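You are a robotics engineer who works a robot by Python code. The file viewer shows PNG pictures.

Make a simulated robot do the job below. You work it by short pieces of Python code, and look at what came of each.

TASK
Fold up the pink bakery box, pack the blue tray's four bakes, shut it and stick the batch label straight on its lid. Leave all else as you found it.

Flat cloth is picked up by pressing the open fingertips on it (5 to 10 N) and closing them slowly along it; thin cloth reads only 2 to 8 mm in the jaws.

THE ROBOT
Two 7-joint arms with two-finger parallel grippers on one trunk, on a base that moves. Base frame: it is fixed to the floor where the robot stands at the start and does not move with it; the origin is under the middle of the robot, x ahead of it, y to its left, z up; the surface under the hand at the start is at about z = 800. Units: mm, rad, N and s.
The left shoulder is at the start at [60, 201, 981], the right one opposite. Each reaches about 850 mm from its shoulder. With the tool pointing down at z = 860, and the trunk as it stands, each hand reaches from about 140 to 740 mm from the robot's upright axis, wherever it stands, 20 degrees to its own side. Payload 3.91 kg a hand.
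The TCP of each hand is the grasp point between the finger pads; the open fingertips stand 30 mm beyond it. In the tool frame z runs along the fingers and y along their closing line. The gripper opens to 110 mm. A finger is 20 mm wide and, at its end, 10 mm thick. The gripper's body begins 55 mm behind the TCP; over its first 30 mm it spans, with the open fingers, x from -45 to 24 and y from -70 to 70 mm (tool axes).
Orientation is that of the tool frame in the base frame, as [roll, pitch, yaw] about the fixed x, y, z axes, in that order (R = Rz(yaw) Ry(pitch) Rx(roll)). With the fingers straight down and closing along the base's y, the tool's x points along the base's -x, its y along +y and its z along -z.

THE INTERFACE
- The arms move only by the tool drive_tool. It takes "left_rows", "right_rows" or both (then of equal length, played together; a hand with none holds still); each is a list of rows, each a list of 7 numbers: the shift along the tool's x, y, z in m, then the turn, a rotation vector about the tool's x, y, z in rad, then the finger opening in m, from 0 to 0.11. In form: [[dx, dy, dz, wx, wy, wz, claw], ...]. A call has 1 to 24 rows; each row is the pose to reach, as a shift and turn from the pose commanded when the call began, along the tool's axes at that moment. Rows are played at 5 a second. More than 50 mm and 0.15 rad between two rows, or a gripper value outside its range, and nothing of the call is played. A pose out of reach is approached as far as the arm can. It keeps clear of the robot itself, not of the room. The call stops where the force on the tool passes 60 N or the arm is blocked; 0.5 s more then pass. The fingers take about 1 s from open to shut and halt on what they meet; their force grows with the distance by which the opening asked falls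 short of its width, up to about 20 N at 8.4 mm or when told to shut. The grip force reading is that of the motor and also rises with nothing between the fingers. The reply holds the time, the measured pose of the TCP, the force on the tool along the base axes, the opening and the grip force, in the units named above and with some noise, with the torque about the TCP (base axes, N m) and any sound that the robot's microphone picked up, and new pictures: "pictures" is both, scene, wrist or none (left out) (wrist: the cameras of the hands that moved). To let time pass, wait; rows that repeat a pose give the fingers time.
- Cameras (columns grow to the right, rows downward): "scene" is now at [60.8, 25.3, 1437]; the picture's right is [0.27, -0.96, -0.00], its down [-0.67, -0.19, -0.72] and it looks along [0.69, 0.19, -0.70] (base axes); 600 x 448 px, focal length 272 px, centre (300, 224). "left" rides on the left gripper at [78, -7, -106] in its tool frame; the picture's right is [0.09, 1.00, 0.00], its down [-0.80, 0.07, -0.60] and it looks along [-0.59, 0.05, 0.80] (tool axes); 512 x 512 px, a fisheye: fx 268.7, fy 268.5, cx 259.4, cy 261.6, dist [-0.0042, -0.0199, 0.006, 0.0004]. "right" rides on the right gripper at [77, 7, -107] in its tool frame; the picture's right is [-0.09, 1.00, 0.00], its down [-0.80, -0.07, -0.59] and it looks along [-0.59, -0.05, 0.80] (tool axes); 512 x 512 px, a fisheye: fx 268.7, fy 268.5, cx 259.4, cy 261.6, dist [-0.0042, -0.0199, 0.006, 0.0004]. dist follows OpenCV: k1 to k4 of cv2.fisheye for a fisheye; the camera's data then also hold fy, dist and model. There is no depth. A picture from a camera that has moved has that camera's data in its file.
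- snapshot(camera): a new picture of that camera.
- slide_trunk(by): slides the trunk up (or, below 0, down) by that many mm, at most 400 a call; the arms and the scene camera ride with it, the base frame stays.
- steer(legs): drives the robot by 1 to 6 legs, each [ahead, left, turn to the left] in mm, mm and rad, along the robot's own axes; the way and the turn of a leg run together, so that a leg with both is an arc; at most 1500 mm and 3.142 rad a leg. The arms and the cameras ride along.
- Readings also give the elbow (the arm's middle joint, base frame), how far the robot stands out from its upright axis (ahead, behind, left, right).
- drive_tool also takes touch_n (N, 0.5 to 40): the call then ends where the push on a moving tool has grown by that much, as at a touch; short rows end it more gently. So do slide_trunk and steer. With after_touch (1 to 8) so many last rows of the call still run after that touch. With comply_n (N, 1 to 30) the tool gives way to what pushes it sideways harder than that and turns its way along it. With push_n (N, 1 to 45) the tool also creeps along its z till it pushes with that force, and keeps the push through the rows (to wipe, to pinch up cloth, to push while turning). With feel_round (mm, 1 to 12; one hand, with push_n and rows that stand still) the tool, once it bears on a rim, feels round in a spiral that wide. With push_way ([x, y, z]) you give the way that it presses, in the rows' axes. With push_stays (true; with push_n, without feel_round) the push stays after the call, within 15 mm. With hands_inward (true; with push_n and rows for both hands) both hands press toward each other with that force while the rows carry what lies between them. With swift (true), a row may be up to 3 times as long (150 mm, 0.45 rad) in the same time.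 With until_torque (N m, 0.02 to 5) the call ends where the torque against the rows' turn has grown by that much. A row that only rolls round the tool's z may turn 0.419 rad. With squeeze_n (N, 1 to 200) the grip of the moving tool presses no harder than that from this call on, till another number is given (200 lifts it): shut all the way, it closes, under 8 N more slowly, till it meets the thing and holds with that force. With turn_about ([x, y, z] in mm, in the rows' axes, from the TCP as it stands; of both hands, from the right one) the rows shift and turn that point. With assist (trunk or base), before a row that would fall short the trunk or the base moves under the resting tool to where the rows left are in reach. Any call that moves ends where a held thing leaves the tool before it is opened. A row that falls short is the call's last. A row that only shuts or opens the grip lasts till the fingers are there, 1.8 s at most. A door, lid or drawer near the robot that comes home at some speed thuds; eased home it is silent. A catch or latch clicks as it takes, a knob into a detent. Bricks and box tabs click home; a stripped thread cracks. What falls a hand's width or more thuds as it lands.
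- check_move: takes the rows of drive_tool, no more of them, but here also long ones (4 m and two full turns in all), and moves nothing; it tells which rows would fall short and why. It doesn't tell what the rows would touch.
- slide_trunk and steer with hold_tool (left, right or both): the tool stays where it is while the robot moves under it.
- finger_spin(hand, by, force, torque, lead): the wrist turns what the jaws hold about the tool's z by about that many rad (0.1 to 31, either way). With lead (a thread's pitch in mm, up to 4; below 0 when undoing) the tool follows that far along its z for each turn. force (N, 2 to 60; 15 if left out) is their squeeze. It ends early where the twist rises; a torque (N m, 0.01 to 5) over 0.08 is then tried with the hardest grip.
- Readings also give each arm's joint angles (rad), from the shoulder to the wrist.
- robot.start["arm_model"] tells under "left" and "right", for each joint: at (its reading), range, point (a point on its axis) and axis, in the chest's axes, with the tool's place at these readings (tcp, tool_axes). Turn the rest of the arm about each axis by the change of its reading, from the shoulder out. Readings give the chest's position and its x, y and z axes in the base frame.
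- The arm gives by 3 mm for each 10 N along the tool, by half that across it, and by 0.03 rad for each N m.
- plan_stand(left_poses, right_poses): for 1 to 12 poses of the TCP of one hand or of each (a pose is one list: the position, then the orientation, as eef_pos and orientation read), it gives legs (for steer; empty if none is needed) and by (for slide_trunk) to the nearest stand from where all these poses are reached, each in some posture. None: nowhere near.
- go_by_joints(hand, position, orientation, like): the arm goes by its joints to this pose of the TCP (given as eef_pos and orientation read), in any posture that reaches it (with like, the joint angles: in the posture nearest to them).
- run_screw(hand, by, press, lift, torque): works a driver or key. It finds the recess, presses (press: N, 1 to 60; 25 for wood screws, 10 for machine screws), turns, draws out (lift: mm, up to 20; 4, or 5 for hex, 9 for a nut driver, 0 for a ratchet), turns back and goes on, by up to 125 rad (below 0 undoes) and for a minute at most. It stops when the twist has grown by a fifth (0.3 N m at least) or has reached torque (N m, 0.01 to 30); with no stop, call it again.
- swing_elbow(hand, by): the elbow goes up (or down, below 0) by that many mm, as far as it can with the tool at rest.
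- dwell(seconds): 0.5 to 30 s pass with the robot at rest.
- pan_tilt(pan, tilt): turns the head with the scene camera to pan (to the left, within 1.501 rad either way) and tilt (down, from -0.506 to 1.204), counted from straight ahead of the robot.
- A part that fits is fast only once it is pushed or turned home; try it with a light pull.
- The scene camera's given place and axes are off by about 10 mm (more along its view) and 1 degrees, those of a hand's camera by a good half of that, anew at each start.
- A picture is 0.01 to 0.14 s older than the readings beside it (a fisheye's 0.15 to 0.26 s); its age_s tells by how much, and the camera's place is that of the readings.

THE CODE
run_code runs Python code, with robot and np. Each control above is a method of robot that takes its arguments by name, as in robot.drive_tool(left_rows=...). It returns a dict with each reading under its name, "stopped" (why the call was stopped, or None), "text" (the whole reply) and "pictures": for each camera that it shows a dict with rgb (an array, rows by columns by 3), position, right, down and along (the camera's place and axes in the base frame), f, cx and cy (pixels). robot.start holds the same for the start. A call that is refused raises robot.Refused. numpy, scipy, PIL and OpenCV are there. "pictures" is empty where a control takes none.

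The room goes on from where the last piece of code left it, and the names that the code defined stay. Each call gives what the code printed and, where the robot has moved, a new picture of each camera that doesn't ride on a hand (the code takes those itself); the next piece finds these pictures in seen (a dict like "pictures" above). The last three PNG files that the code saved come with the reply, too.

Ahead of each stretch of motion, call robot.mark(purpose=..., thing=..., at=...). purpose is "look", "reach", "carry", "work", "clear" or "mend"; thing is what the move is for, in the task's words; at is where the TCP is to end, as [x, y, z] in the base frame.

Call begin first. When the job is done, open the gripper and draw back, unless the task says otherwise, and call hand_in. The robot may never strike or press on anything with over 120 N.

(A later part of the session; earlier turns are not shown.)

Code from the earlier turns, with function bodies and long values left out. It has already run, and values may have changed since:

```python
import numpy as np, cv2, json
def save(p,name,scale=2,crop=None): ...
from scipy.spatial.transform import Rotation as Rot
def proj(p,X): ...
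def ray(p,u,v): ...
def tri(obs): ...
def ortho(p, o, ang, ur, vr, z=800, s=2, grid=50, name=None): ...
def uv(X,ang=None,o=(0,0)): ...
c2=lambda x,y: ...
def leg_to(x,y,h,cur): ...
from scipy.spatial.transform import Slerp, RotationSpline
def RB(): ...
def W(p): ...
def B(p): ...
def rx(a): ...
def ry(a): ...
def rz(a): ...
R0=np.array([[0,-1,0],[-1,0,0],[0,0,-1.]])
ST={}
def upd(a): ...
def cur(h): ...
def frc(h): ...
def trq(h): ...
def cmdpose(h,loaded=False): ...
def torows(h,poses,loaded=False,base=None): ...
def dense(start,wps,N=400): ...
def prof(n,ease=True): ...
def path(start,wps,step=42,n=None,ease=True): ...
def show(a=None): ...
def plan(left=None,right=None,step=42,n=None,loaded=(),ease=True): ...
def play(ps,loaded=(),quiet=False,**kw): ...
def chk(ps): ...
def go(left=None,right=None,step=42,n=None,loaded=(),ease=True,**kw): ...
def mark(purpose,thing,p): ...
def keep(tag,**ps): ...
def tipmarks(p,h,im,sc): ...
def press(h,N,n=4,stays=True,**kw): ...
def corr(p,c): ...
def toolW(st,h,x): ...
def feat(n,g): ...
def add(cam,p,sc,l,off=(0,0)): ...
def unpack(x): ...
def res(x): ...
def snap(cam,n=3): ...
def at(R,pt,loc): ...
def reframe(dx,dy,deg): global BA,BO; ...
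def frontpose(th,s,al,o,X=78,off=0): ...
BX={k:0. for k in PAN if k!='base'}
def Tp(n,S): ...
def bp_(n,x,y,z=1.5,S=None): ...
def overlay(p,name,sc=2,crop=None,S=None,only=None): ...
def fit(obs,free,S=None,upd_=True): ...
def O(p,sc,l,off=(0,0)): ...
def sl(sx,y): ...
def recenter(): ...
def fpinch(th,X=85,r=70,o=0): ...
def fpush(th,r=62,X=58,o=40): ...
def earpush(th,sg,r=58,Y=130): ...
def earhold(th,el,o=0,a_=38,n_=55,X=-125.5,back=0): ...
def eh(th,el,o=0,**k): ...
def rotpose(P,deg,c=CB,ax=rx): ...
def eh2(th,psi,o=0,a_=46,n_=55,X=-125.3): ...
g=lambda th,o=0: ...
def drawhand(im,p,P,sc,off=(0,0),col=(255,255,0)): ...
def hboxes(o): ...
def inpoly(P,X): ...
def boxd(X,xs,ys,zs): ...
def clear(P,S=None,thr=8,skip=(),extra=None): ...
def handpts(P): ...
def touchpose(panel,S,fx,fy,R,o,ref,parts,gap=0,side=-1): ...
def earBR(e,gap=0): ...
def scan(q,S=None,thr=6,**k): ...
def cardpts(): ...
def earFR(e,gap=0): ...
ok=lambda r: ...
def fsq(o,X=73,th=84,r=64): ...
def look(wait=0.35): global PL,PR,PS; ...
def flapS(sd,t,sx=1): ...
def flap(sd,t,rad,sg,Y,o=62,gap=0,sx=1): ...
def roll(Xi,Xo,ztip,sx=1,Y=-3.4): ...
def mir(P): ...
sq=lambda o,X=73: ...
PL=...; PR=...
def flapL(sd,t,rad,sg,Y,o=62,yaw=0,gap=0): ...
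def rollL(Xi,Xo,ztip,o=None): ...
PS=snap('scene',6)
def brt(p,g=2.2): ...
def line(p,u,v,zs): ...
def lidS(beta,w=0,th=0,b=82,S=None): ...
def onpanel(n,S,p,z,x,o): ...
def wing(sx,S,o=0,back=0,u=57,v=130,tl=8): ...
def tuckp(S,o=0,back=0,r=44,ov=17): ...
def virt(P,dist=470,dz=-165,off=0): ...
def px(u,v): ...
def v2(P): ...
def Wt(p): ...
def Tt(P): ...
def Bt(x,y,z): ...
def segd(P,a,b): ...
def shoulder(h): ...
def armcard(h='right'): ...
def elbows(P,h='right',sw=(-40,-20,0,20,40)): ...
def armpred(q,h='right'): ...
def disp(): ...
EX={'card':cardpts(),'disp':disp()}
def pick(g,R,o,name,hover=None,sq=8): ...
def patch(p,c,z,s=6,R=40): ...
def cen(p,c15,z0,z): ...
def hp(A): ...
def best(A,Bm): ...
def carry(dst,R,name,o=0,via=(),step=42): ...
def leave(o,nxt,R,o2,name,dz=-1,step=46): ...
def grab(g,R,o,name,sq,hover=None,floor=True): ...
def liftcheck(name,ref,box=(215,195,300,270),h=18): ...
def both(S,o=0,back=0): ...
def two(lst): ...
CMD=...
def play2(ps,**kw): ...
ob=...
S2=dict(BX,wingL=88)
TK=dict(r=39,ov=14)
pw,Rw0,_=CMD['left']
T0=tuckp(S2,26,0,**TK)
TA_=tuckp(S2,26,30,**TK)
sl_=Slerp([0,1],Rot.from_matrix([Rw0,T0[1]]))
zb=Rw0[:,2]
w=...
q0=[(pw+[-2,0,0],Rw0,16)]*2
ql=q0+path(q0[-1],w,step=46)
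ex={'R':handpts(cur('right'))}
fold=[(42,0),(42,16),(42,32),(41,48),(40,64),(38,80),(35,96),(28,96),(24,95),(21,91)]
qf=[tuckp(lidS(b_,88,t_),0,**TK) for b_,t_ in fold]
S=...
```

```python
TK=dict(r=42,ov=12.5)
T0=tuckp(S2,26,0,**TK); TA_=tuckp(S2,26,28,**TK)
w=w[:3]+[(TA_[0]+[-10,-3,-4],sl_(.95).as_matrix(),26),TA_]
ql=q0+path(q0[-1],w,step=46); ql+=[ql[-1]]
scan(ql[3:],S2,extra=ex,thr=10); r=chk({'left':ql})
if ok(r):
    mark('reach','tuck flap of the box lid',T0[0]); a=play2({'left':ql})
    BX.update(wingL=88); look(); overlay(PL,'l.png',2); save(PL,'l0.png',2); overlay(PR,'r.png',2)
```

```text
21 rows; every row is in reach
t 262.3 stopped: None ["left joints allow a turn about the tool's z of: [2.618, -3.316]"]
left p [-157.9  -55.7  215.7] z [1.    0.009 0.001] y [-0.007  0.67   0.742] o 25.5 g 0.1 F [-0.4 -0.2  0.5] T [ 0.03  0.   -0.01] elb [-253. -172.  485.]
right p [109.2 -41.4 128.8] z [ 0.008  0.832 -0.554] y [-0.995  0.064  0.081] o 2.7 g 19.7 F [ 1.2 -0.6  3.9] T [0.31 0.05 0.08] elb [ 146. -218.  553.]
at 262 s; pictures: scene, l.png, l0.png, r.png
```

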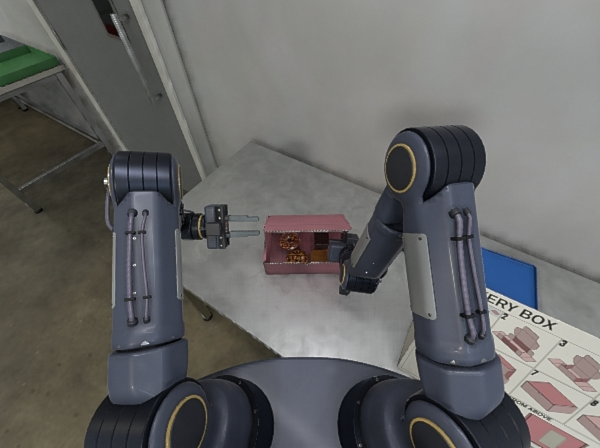

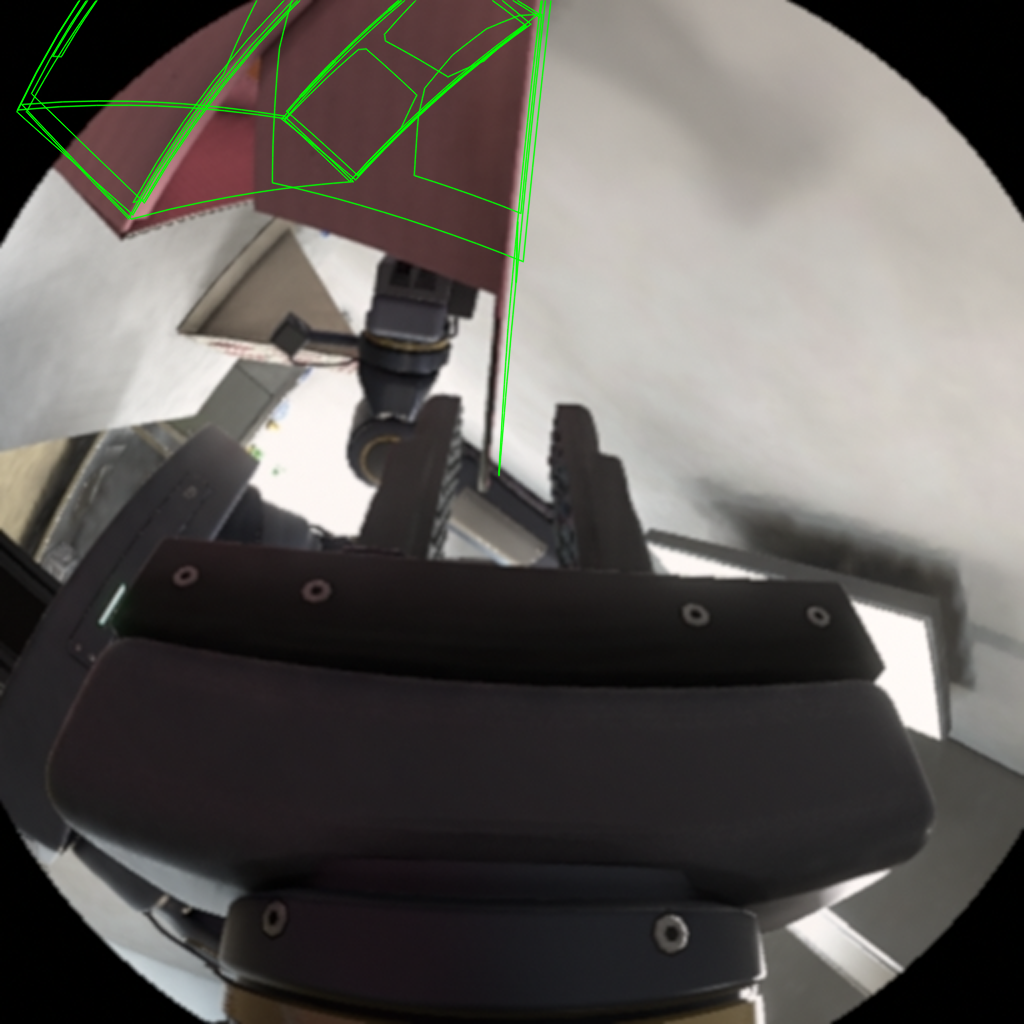

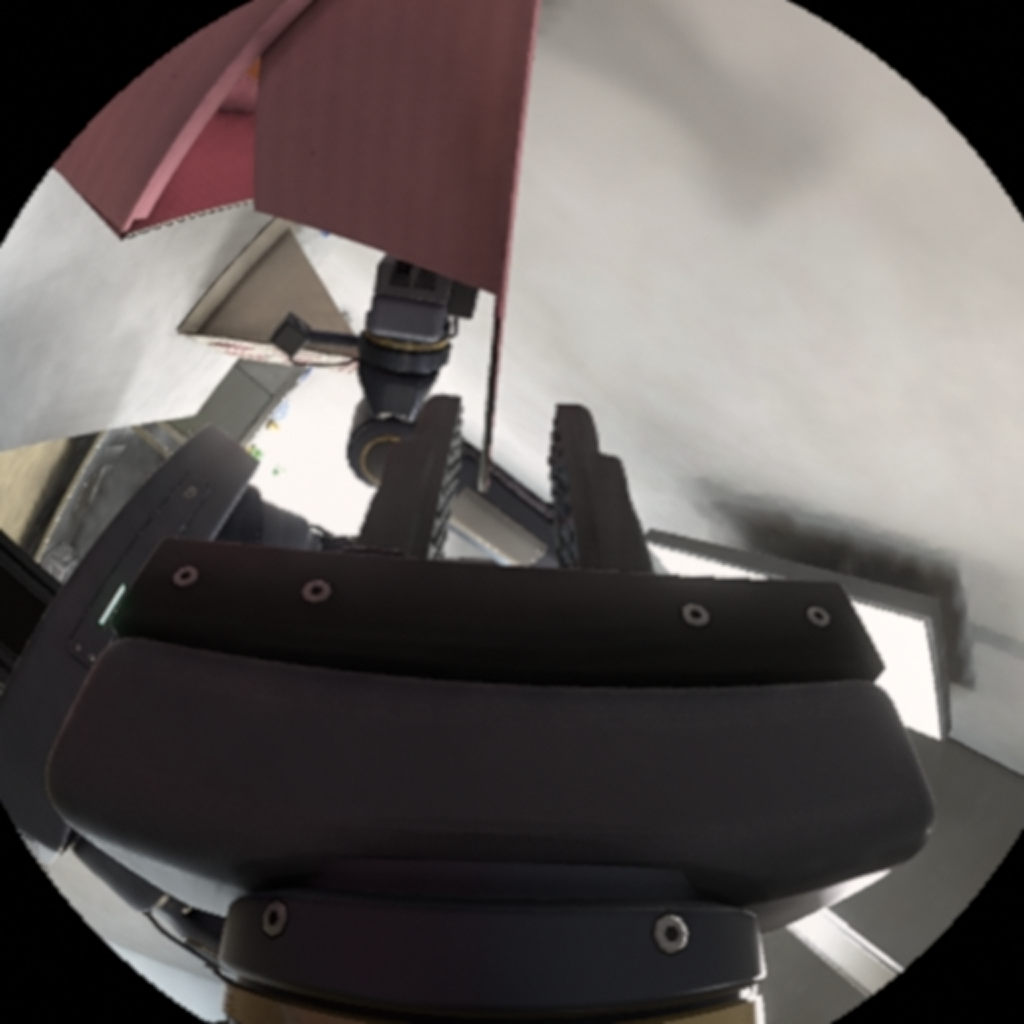

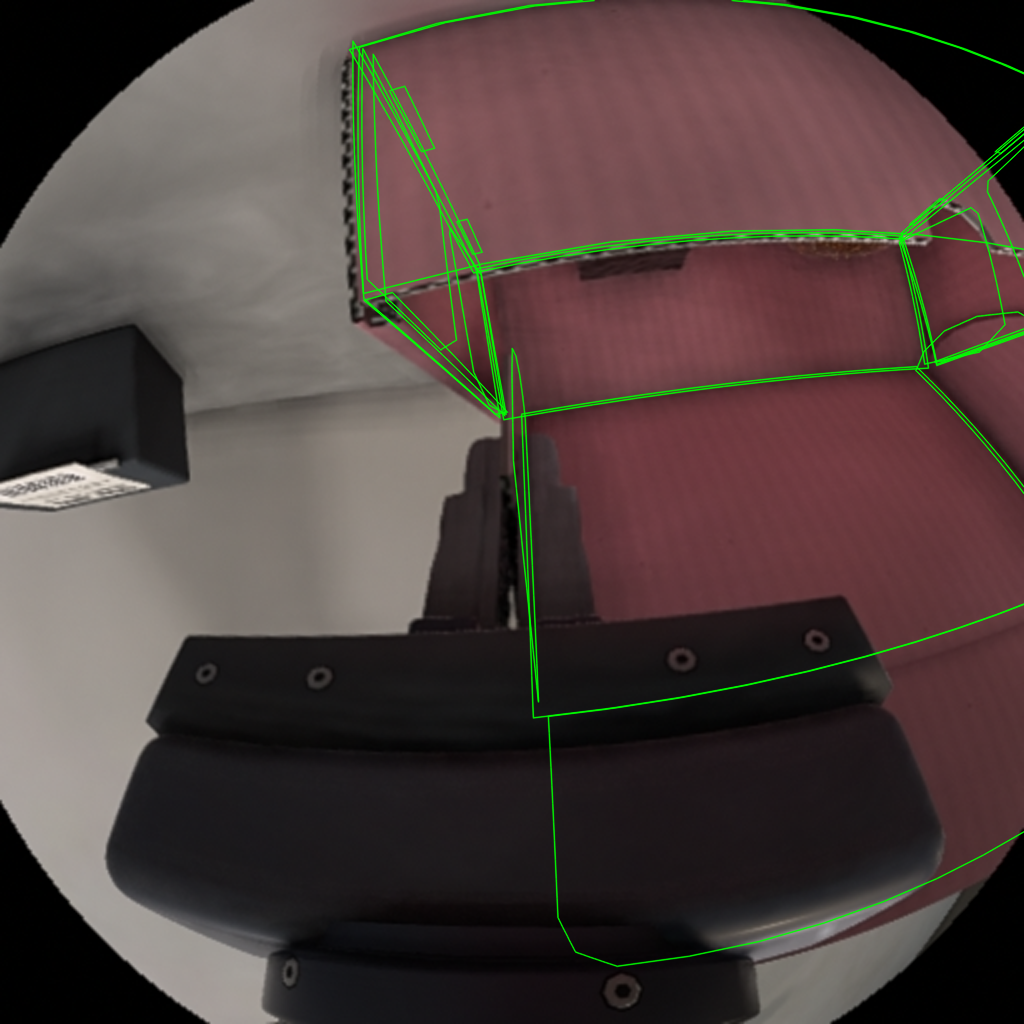

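```python
save(brt(PR,1.6),'r.png',4,(150,10,512,300)); save(brt(PL,1.5),'l.png',4,(20,0,320,270)); overlay(PS,'s.png',8,(240,200,380,290))
```

```text
at 262 s; pictures: r.png, l.png, s.png
```

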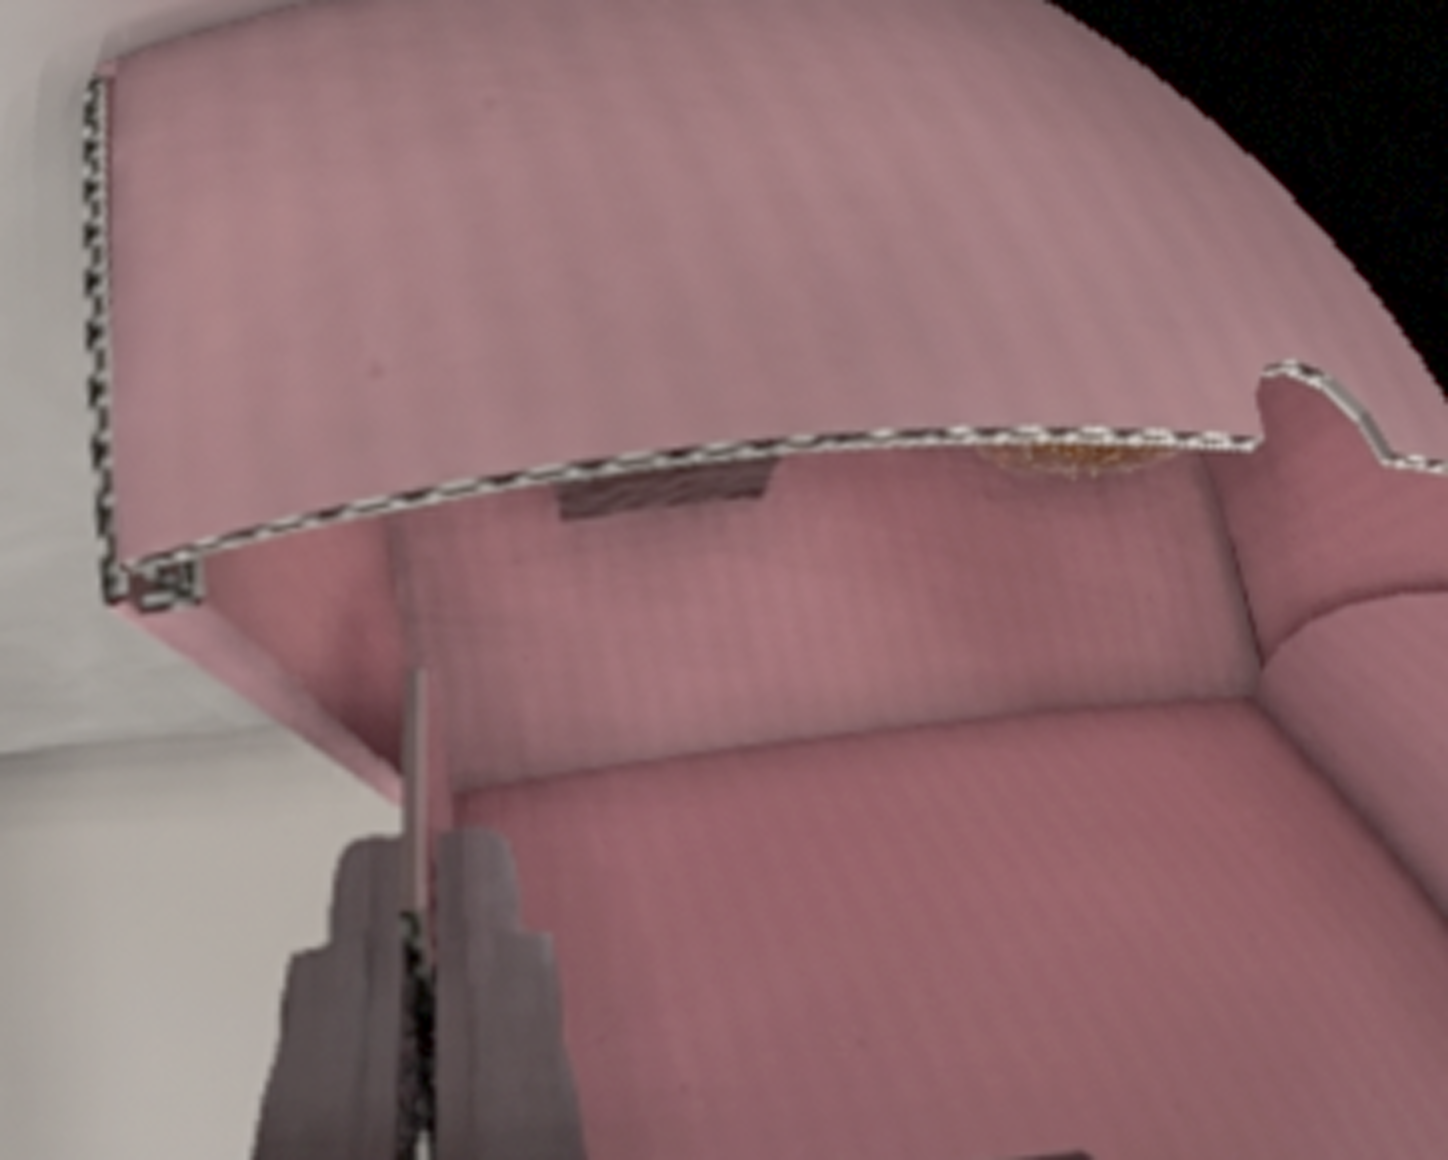

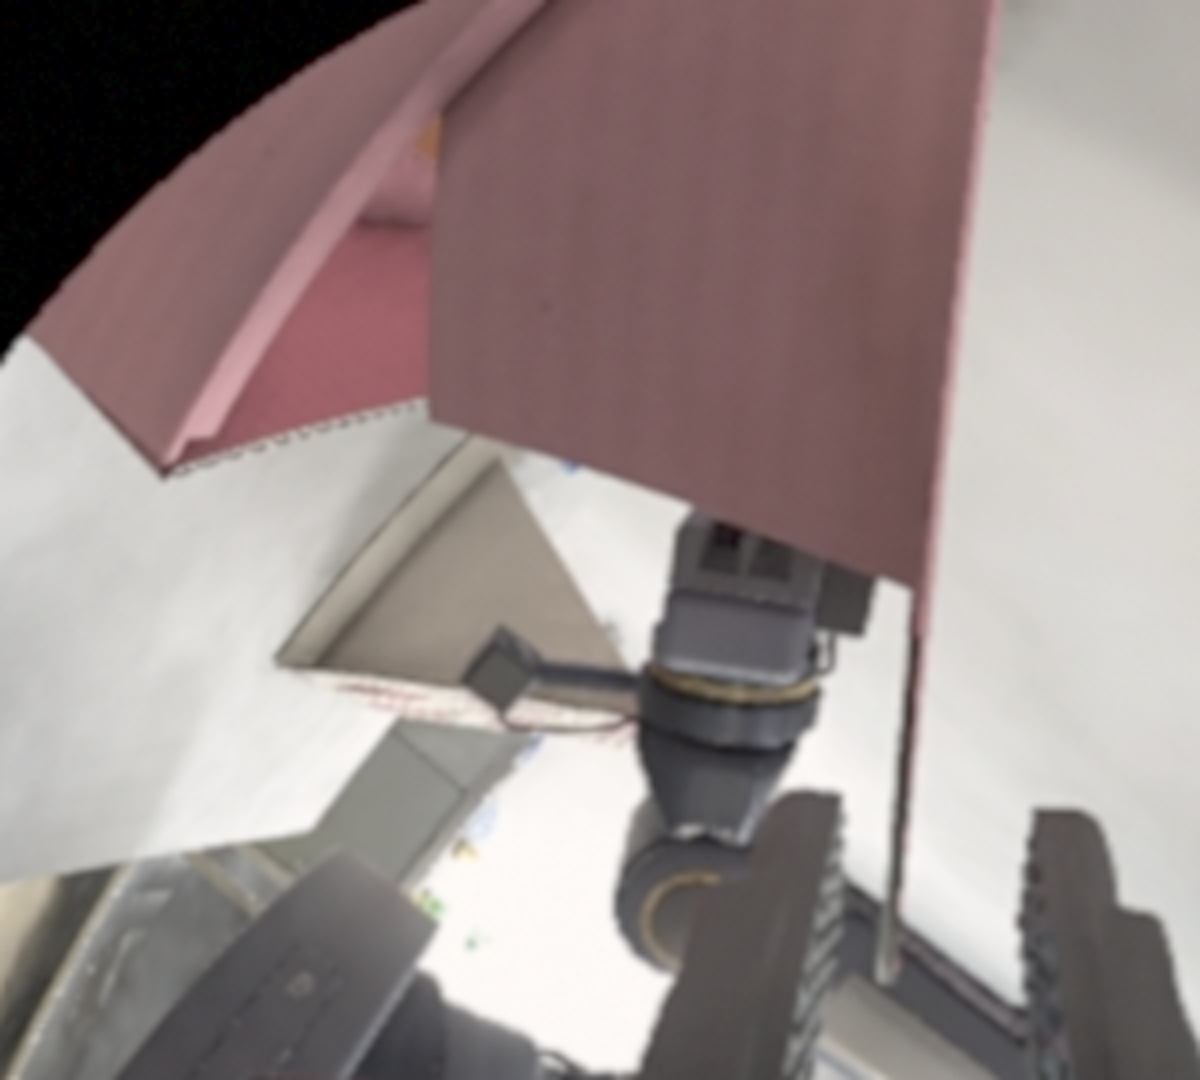

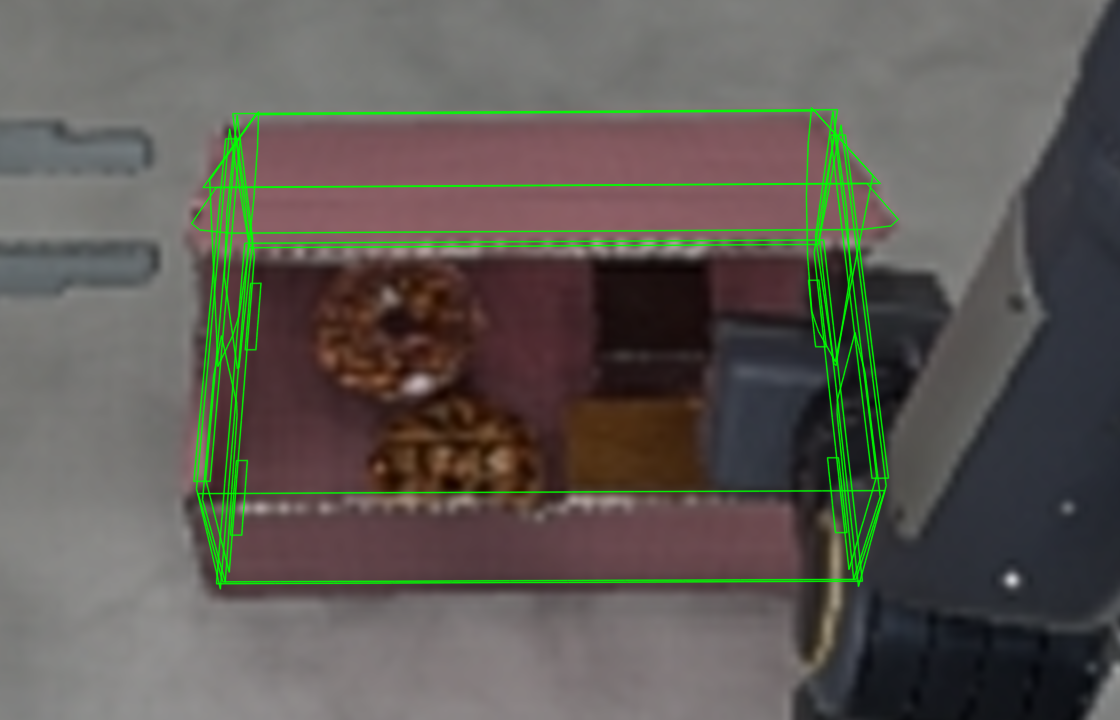

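```python
ob=O(PR,4,[(('front',124.8,-162.4,-1.5),130,565),(('front',124.8,-82.5,-1.5),113,65),(('front',11,-162.4,-1.5),1255,438),(('front',-11,-162.4,-1.5),1392,458),(('lid',-114,163,1.5),1257,697),(('sideR',207,-84,-1.5),103,603)],(150,10))
ob2=O(PL,4,[(('wingL',-188.6,293,-1.5),431,420),(('wingL',-117,316.5,-1.5),912,590),(('lid',-116.5,323,-1),925,632),(('tuck',-106,394,0),888,980),(('front',-124.8,-162.4,-1.5),165,477),(('ridgeL',-213,-80,-1.5),212,437)],(20,0))
ob3=O(PS,8,[(('front',-126,-82.5,-1.5),208,594),(('front',-126,-162.4,0),190,505),(('front',0,-162.4,0),537,506),(('back',-124.8,163,-1.5),220,120),(('back',124.8,163,-1.5),828,110),(('tuck',-100,398,0),215,252),(('tuck',100,398,0),862,243)],(240,200))
print(B(PR['position']).round(),B(PL['position']).round())
for o_,fr in ((ob+ob2+ob3,['x','y','yaw','front','back','lid']),(ob2+ob3,['x','y','yaw','back','lid']),(ob2,['x','y','lid']),(ob+ob2+ob3,['x','y','yaw','front','back','lid','z','pitch','roll'])):
    S=fit(o_,fr,upd_=False); print('  tuck pt',bp_('tuck',-111,365,0,S=S).round(1),'hinge',bp_('lid',-115,163,0,S=S).round(1),'front top',bp_('front',-110,-162.4,1.5,S=S).round(1))
S=fit(ob+ob2+ob3,['x','y','yaw','front','back','lid'],upd_=False)
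for p,f,u in ob+ob2+ob3: print(f,(proj(p,W(bp_(*f,S=S)))-u).round(1))
```

```text
[  92. -172.  124.] [-269.   -5.  166.]
{'x': -3.0, 'y': 1.0, 'yaw': 2.5, 'front': 87.5, 'back': 85.4, 'lid': 52.4} rms 2.21 max 5.8
  tuck pt [-111.2  -64.4  217.5] hinge [-121.8   84.8   81.7] front top [-109.2  -88.3   81.4]
{'x': -1.5, 'y': -0.7, 'yaw': 1.4, 'back': 85.8, 'lid': 52.0} rms 1.49 max 4.4
  tuck pt [-111.   -64.6  217.6] hinge [-118.7   84.8   81.8] front top [-109.4  -89.3   81.3]
{'x': 4.1, 'y': -8.6, 'lid': 55.7} rms 3.45 max 6.6
  tuck pt [-106.7  -64.6  217.2] hinge [-111.2   84.7   81.2] front top [-105.6  -94.8   81.3]
{'x': -2.3, 'y': 1.0, 'yaw': 1.7, 'front': 87.4, 'back': 85.1, 'lid': 53.2, 'z': 3.3, 'pitch': 0.6, 'roll': -0.2} rms 1.07 max 3.4
  tuck pt [-112.1  -66.   218.3] hinge [-120.2   86.1   85.6] front top [-110.   -87.7   83.3]
{'x': -3.0, 'y': 1.0, 'yaw': 2.5, 'front': 87.5, 'back': 85.4, 'lid': 52.4} rms 2.21 max 5.8
('front', 124.8, -162.4, -1.5) [-0.6 -1.7]
('front', 124.8, -82.5, -1.5) [ 0.6 -0.7]
('front', 11, -162.4, -1.5) [-3.4 -4.2]
('front', -11, -162.4, -1.5) [-3.9 -5.8]
('lid', -114, 163, 1.5) [ 1.  -2.6]
('sideR', 207, -84, -1.5) [ 1.5 -5.3]
('wingL', -188.6, 293, -1.5) [-2.8  0.8]
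('wingL', -117, 316.5, -1.5) [-0.7 -4.2]
('lid', -116.5, 323, -1) [-0.3 -3.7]
('tuck', -106, 394, 0) [1.6 0.6]
('front', -124.8, -162.4, -1.5) [ 0.4 -1.1]
('ridgeL', -213, -80, -1.5) [-1.3 -0.4]
('front', -126, -82.5, -1.5) [1.5 0.9]
('front', -126, -162.4, 0) [0.8 0.3]
('front', 0, -162.4, 0) [ 0.8 -1.6]
('back', -124.8, 163, -1.5) [-0.4  0.9]
('back', 124.8, 163, -1.5) [-0.8 -0.7]
('tuck', -100, 398, 0) [ 0.7 -0.4]
('tuck', 100, 398, 0) [ 1.6 -2.5]
at 262 s; pictures: none, as the robot has not moved
```

```python
BX.update(x=-2.0,y=.6,yaw=1.7,front=87.4,back=85.1,lid=53.0,z=2.6,pitch=0,roll=0,wingL=88,wingR=95)
T0=tuckp(BX,26,0,**TK); print(T0[0].round(1),bp_('tuck',-111,365,0).round(1))
CMD['left']=cmdpose('left')
ql=[tuckp(BX,o,b_,**TK) for o,b_ in ((26,24),(24,14),(20,4),(16,0),(16,0))]+[tuckp(BX,0,0,**TK)]
pw,Rw0,_=CMD['right']; zb=Rw0[:,2]; Rh=rz(1.7)@R0
sl_=Slerp([0,1],Rot.from_matrix([Rw0,Rh]))
q0=[(pw+[2,0,0],Rw0,16)]*2
w=[(pw-zb*46+[2,0,0],Rw0,16),(pw-zb*52+[50,0,0],sl_(.04).as_matrix(),20),(np.array([196,-74,168.]),sl_(.3).as_matrix(),30),(np.array([200,-52,190.]),Rh,50)]
qr=q0+path(q0[-1],w,step=44); qr+=[qr[-1]]
scan(qr[3:],dict(BX,wingR=88),extra=EX,thr=14); print('arm',armpred(qr)); r=chk({'right':qr}); r2=chk({'left':ql})
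if ok(r) and ok(r2):
    mark('reach','tuck flap of the box lid',T0[0]); a=play2({'left':ql},squeeze_n=200)
    PL=snap('left'); save(PL,'l0.png',2)
    if 1.5<cur('left')[2]<4 and not a['stopped']:
        mark('clear','right wing of the box lid',qr[-1][0]); a=play2({'right':qr}); armcard()
        BX.update(wingR=88)
    look(); overlay(PL,'l.png',2); overlay(PR,'r.png',2); overlay(PS,'s.png',8,(240,200,380,290))
```

```text
[-128.6  -64.2  219.2] [-111.1  -63.6  219.2]
0 [123. -80. 153.] ['wingR:tip+:7']
arm 127
14 rows; every row is in reach
6 rows; every row is in reach
t 263.9 stopped: None ["left joints allow a turn about the tool's z of: [2.618, -3.316]"]
left p [-128.8  -64.7  219.1] z [1.    0.022 0.001] y [-0.016  0.672  0.74 ] o 2.1 g 20.1 F [-0.8  0.8  0.3] T [-0.07  0.08 -0.06] elb [-263. -184.  501.]
right p [109.  -41.3 128.9] z [ 0.004  0.833 -0.554] y [-0.995  0.059  0.081] o 2.7 g 19.4 F [ 0.8 -0.1  4.4] T [0.18 0.   0.05] elb [ 148. -216.  553.]
t 267.2 stopped: None ["right joints allow a turn about the tool's z of: [3.84, -3.491]"]
left p [-127.5  -65.5  221. ] z [1.    0.025 0.001] y [-0.018  0.67   0.742] o 2.1 g 20.1 F [-0.3 -0.6  2.1] T [0.02 0.1  0.02] elb [-266. -184.  504.]
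right p [199.5 -54.4 191.7] z [-0.004 -0.001 -1.   ] y [-1.    -0.03   0.004] o 50.3 g 0.0 F [ 0.2  0.5 -1. ] T [ 0.05 -0.03  0.03] elb [ 164. -279.  615.]
card clearance: forearm axis 237.0 upper arm axis 288.0 hand 106.0
at 267 s; pictures: scene, l.png, r.png, s.png
```

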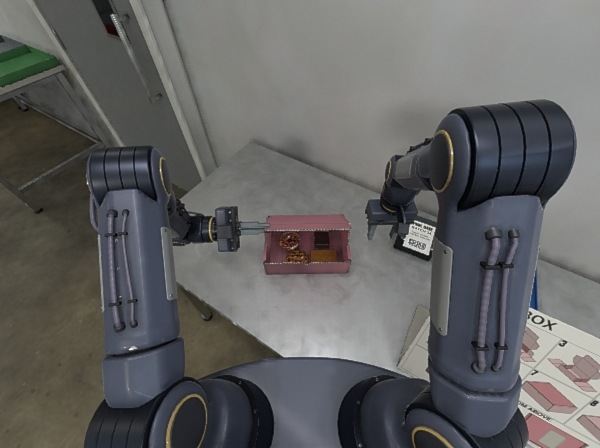

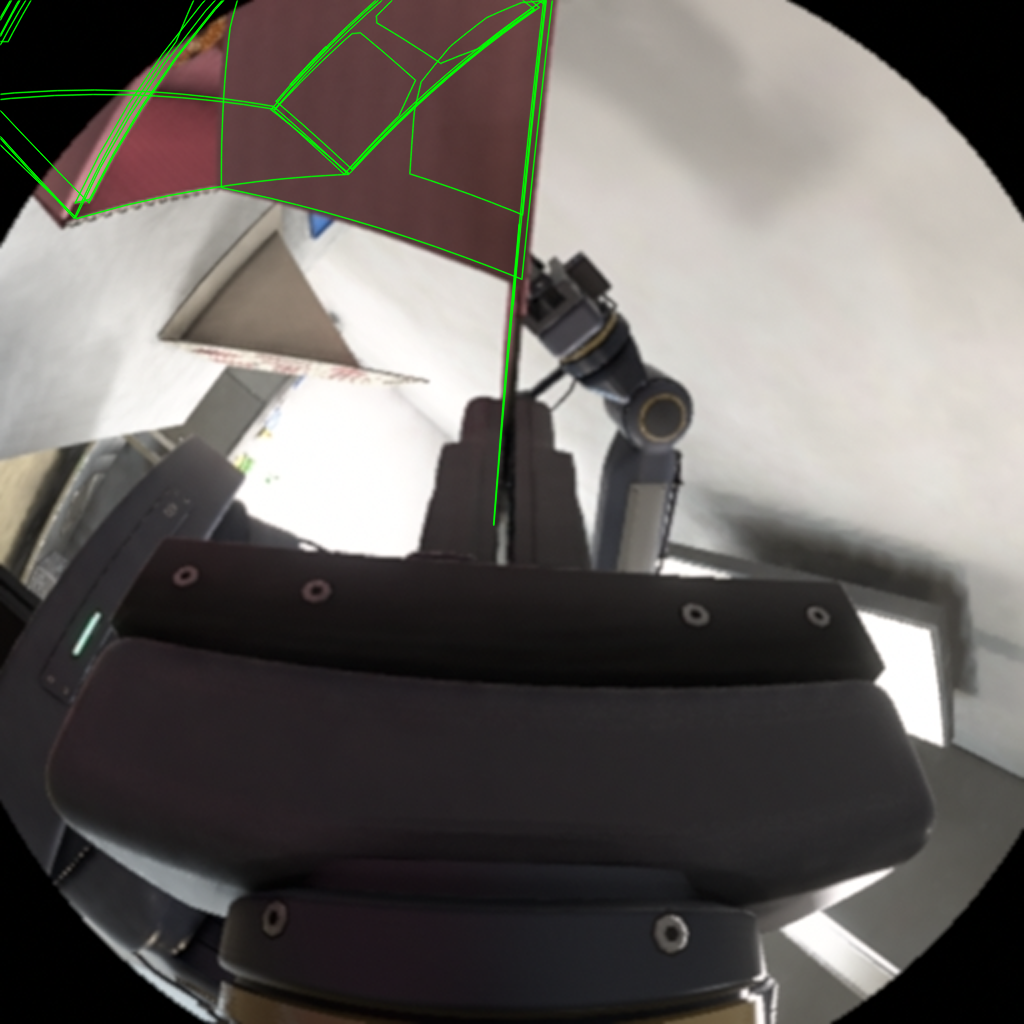

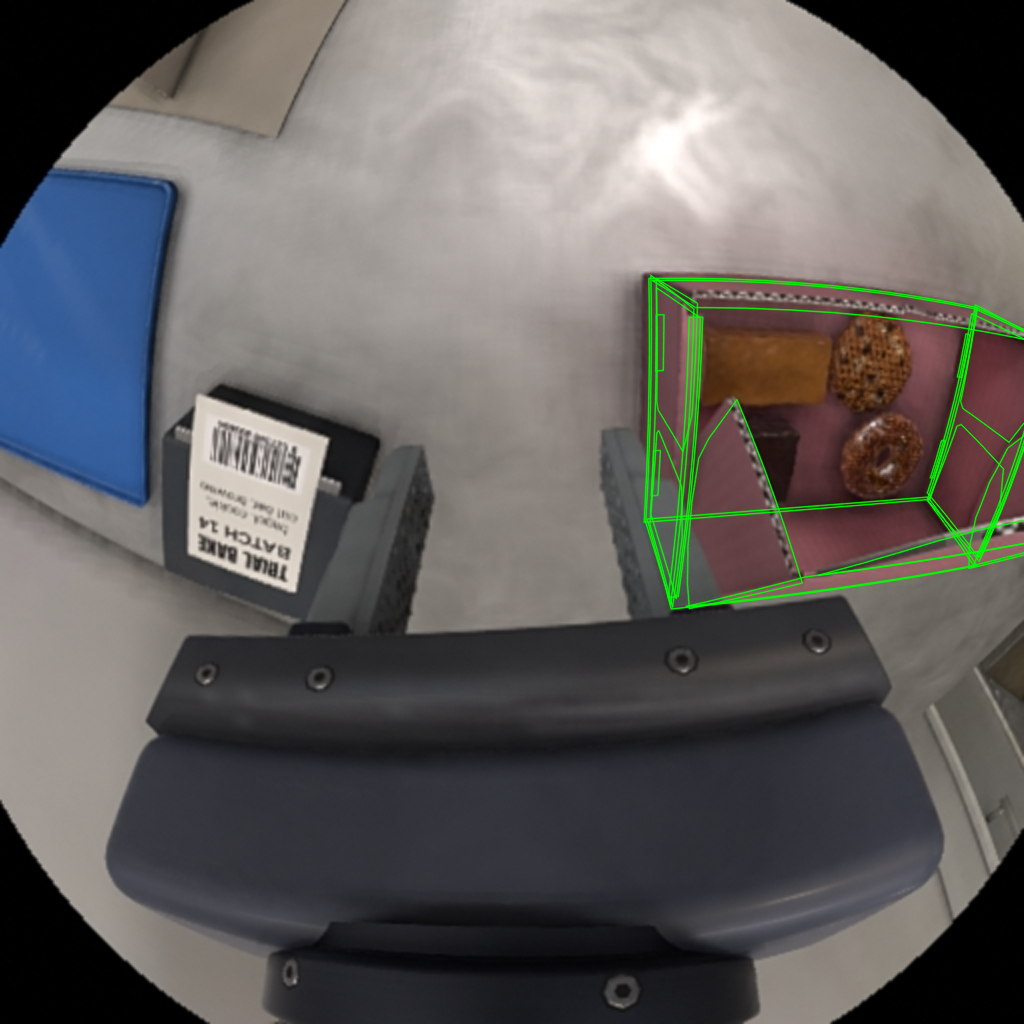

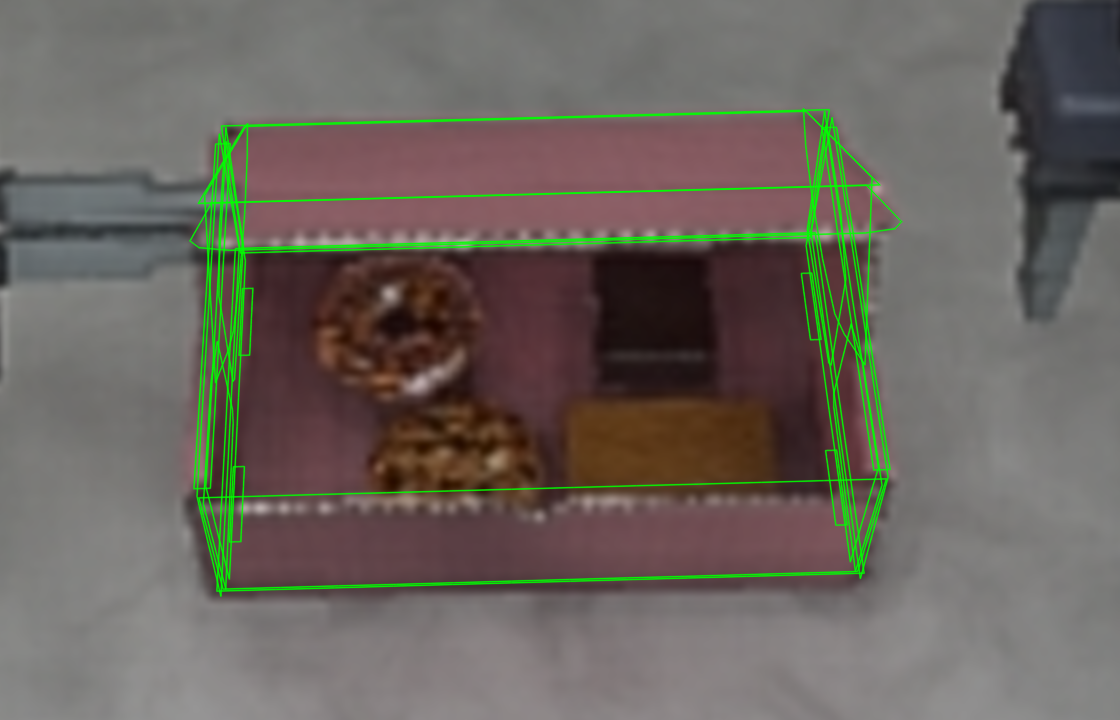

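```python
PRm=PR
im=np.clip(PL['rgb'].astype(float)*2.2,0,255).astype(np.uint8); save(im,'l.png',12,(220,115,300,215))
pL,RL,_=cur('left')
def toolhit(P,h,u,v,zt):
    p,R,_=cur(h); o=R.T@(B(P['position'])-p); d=R.T@(B(np.asarray(P['position'])+ray(P,u,v))-B(P['position'])); return o+d*(zt-o[2])/d[2]
for u,v in ((261.5,157.5),(257,141)): print(toolhit(PL,'left',u,v,11.5).round(1))
print('model',RL.T@(bp_('lid',-116.5,323,0)-pL),RL.T@(bp_('wingL',-117,316.5,-1.5)-pL))
print(np.round(proj(PL,W(bp_('lid',-116.5,323,0))),1))
```

```text
[41.9  0.8 11.5]
[49.7 -1.9 11.5]
model [44.27452028 -0.26699066 10.729934  ] [50.77611033 -1.69717257 10.15457709]
[259.6 152.9]
at 267 s; pictures: l.png
```

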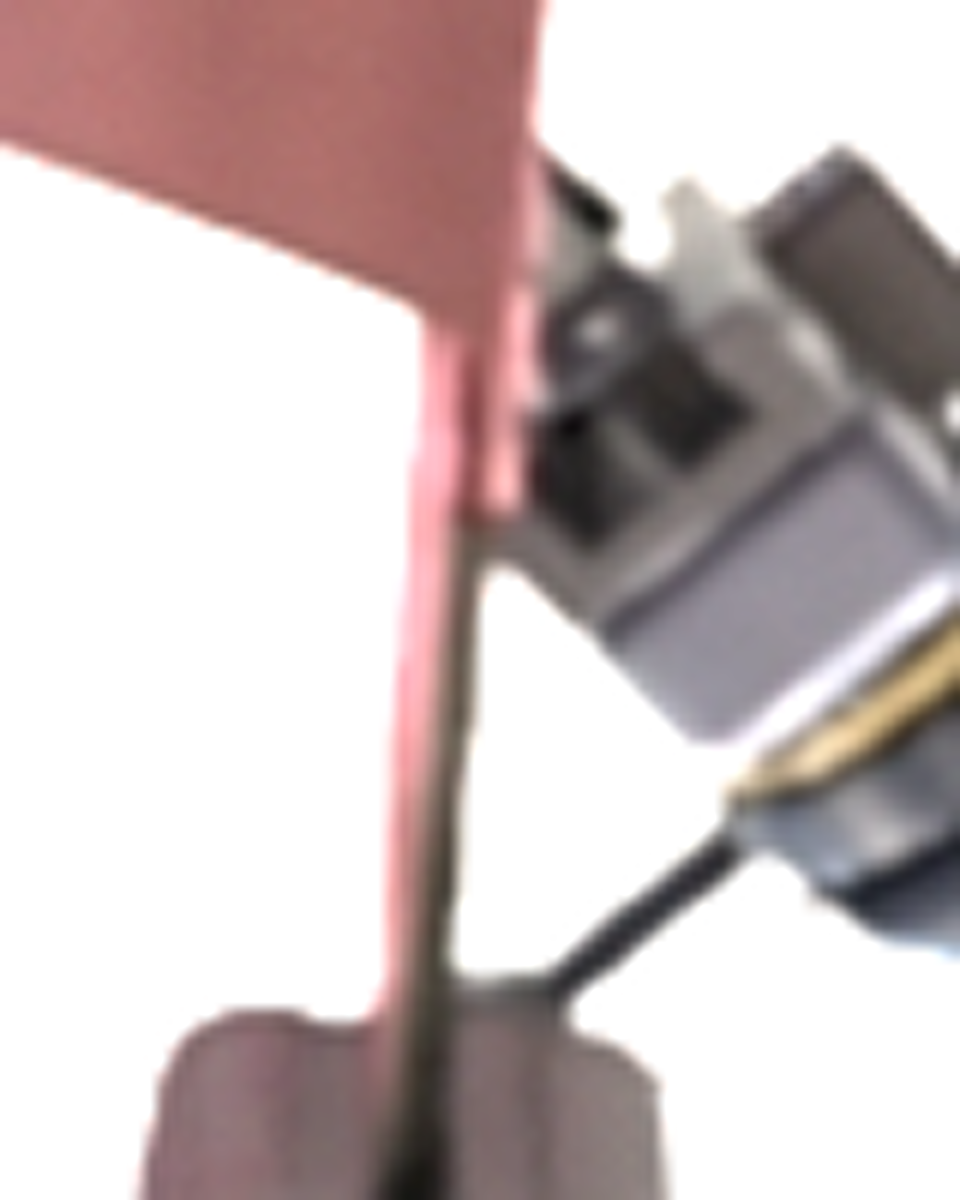

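```python
ths=[3,9,16,24,32,40,48,56,64,71,78,84,89,93,95,95,95]
bes=[42,42,42,42,42,42,42,41.8,41.5,40.5,39.5,38,36,33.5,31.5,30.5,30.5]
SS=[lidS(b_,88,t_,b=85.1-2.4*t_/95) for b_,t_ in zip(bes,ths)]
ql=[tuckp(S,0,0,**TK) for S in SS]
r=chk({'left':ql})
print(bp_('tuck',0,398,-1.5,S=SS[-1]),bp_('front',0,-162.4,1.5))
if ok(r):
    mark('work','tuck flap of the box lid',ql[-1][0]); a=play2({'left':ql})
    BX.update(SS[-1]); look(); overlay(PL,'l.png',2); overlay(PR,'r.png',4,(300,110,512,320)); overlay(PS,'s.png',8,(240,200,380,290))
```

```text
17 rows; every row is in reach
[  0.3369339  -78.13950321  98.10551102] [  0.51053696 -83.9887996   83.98579301]
t 270.7 stopped: None ["left joints allow a turn about the tool's z of: [0.698, -5.411]"]
left p [-127.2  -66.6  127.1] z [1.    0.024 0.002] y [ 0.021 -0.9    0.436] o 2.1 g 20.4 F [ 1.3 -0.5 -0.4] T [-0.22 -0.07 -0.01] elb [-315. -168.  427.]
right p [199.5 -54.3 191.7] z [-0.004  0.001 -1.   ] y [-1.    -0.03   0.004] o 50.3 g 0.0 F [-0.5  0.2  0.3] T [-0.   -0.01 -0.01] elb [ 164. -277.  615.]
at 271 s; pictures: scene, l.png, r.png, s.png
```

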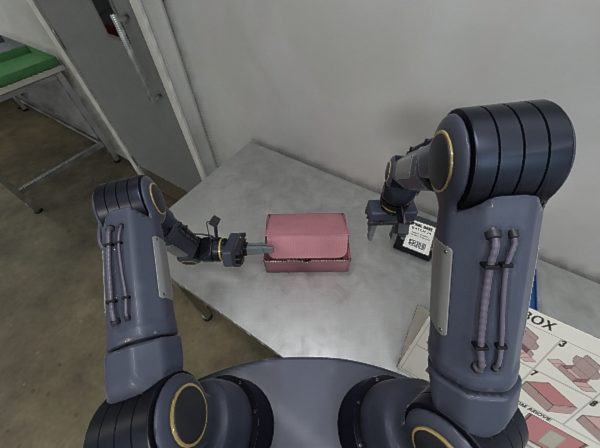

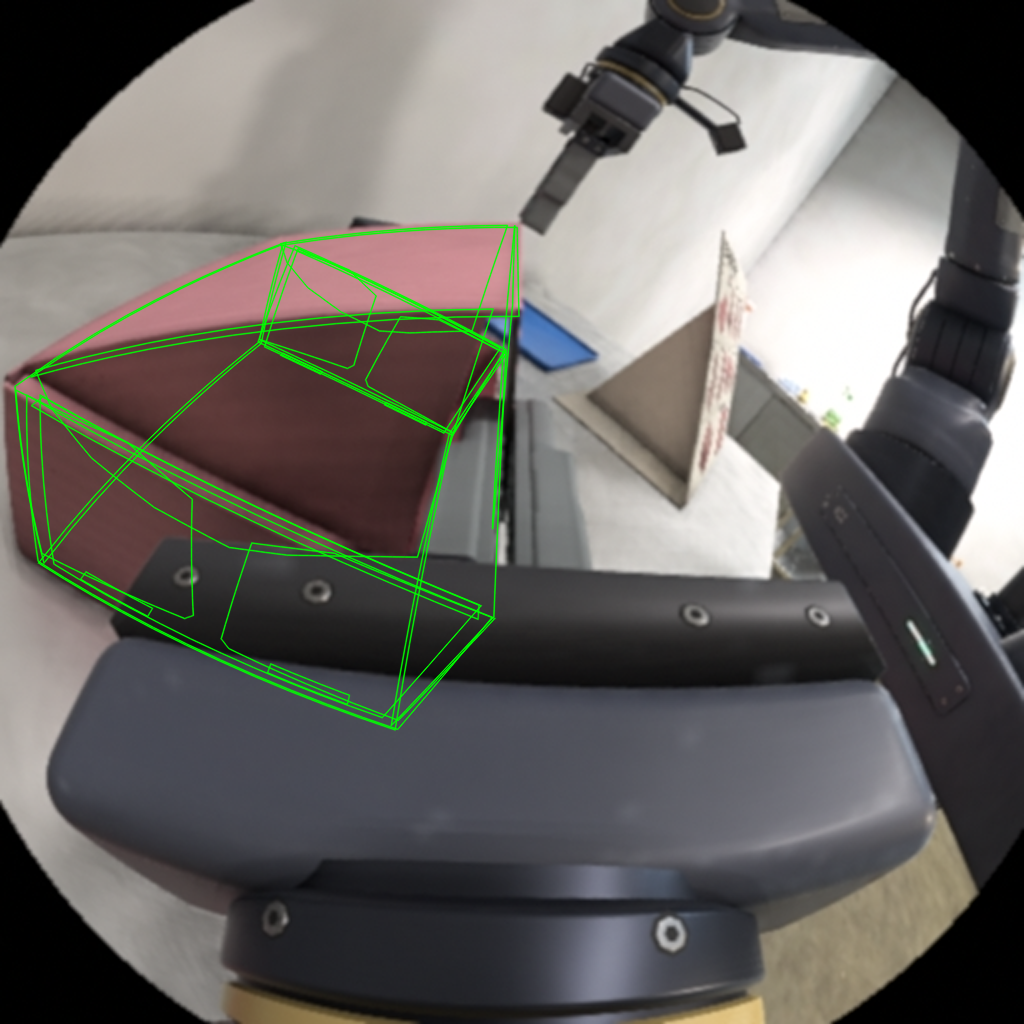

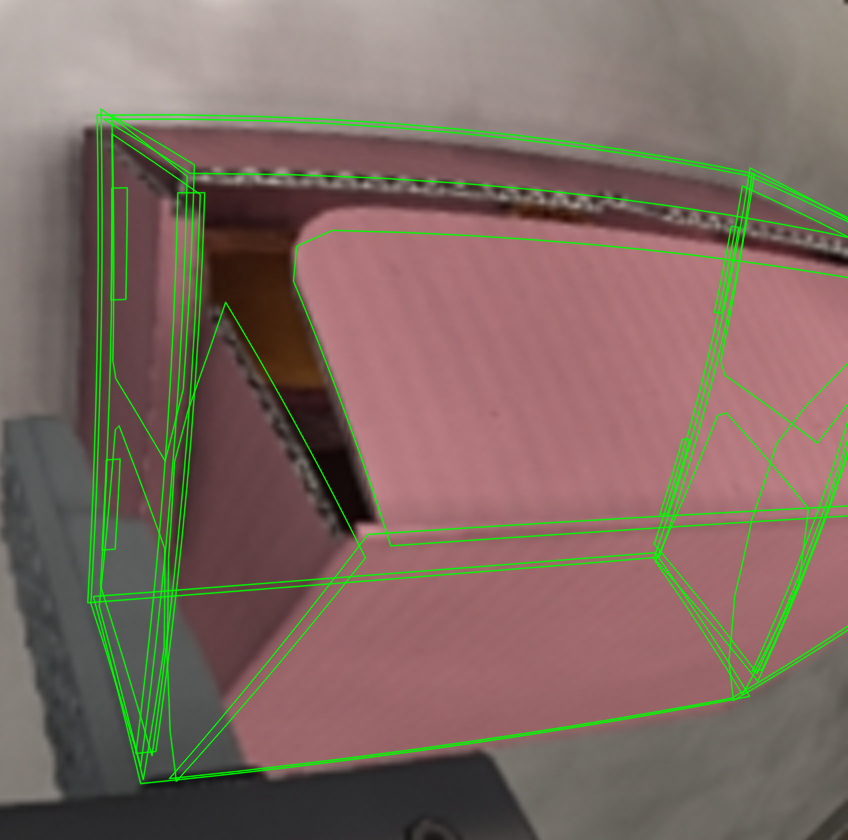

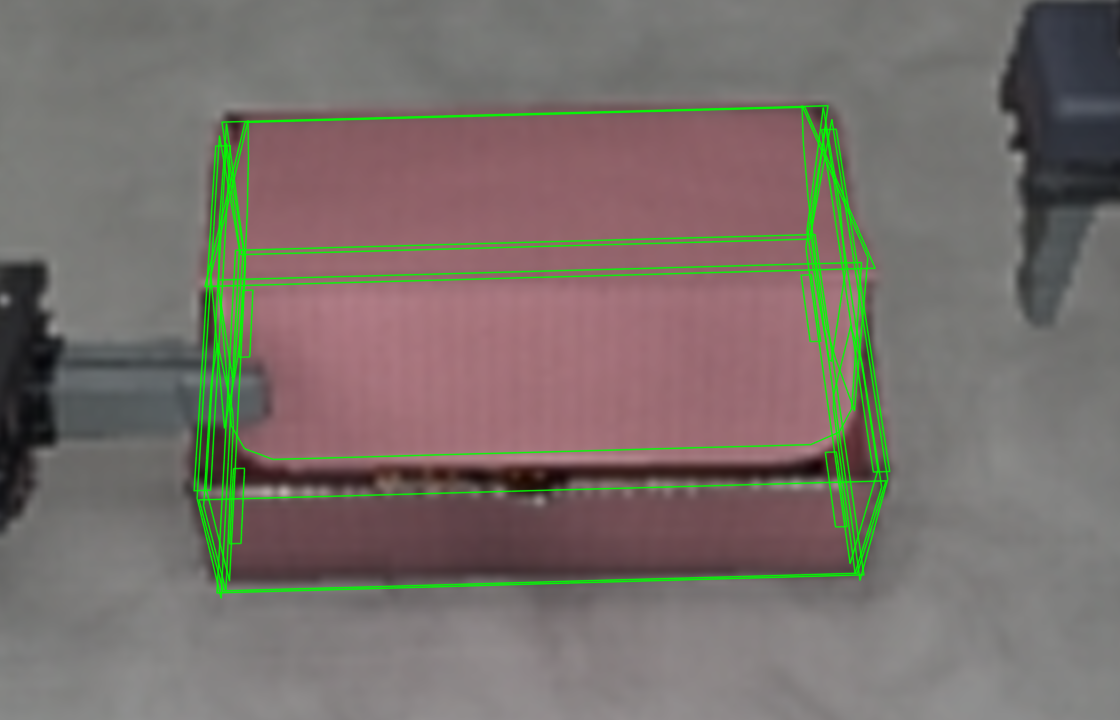

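```python
PR=snap('right',6); PS=snap('scene',6)
save(brt(PR,1.3),'r.png',7,(310,130,512,310)); save(brt(PS,1.3),'s.png',12,(255,205,360,280)); save(brt(PL,1.4),'l.png',4,(0,100,300,300))
```

```text
at 271 s; pictures: r.png, s.png, l.png
```

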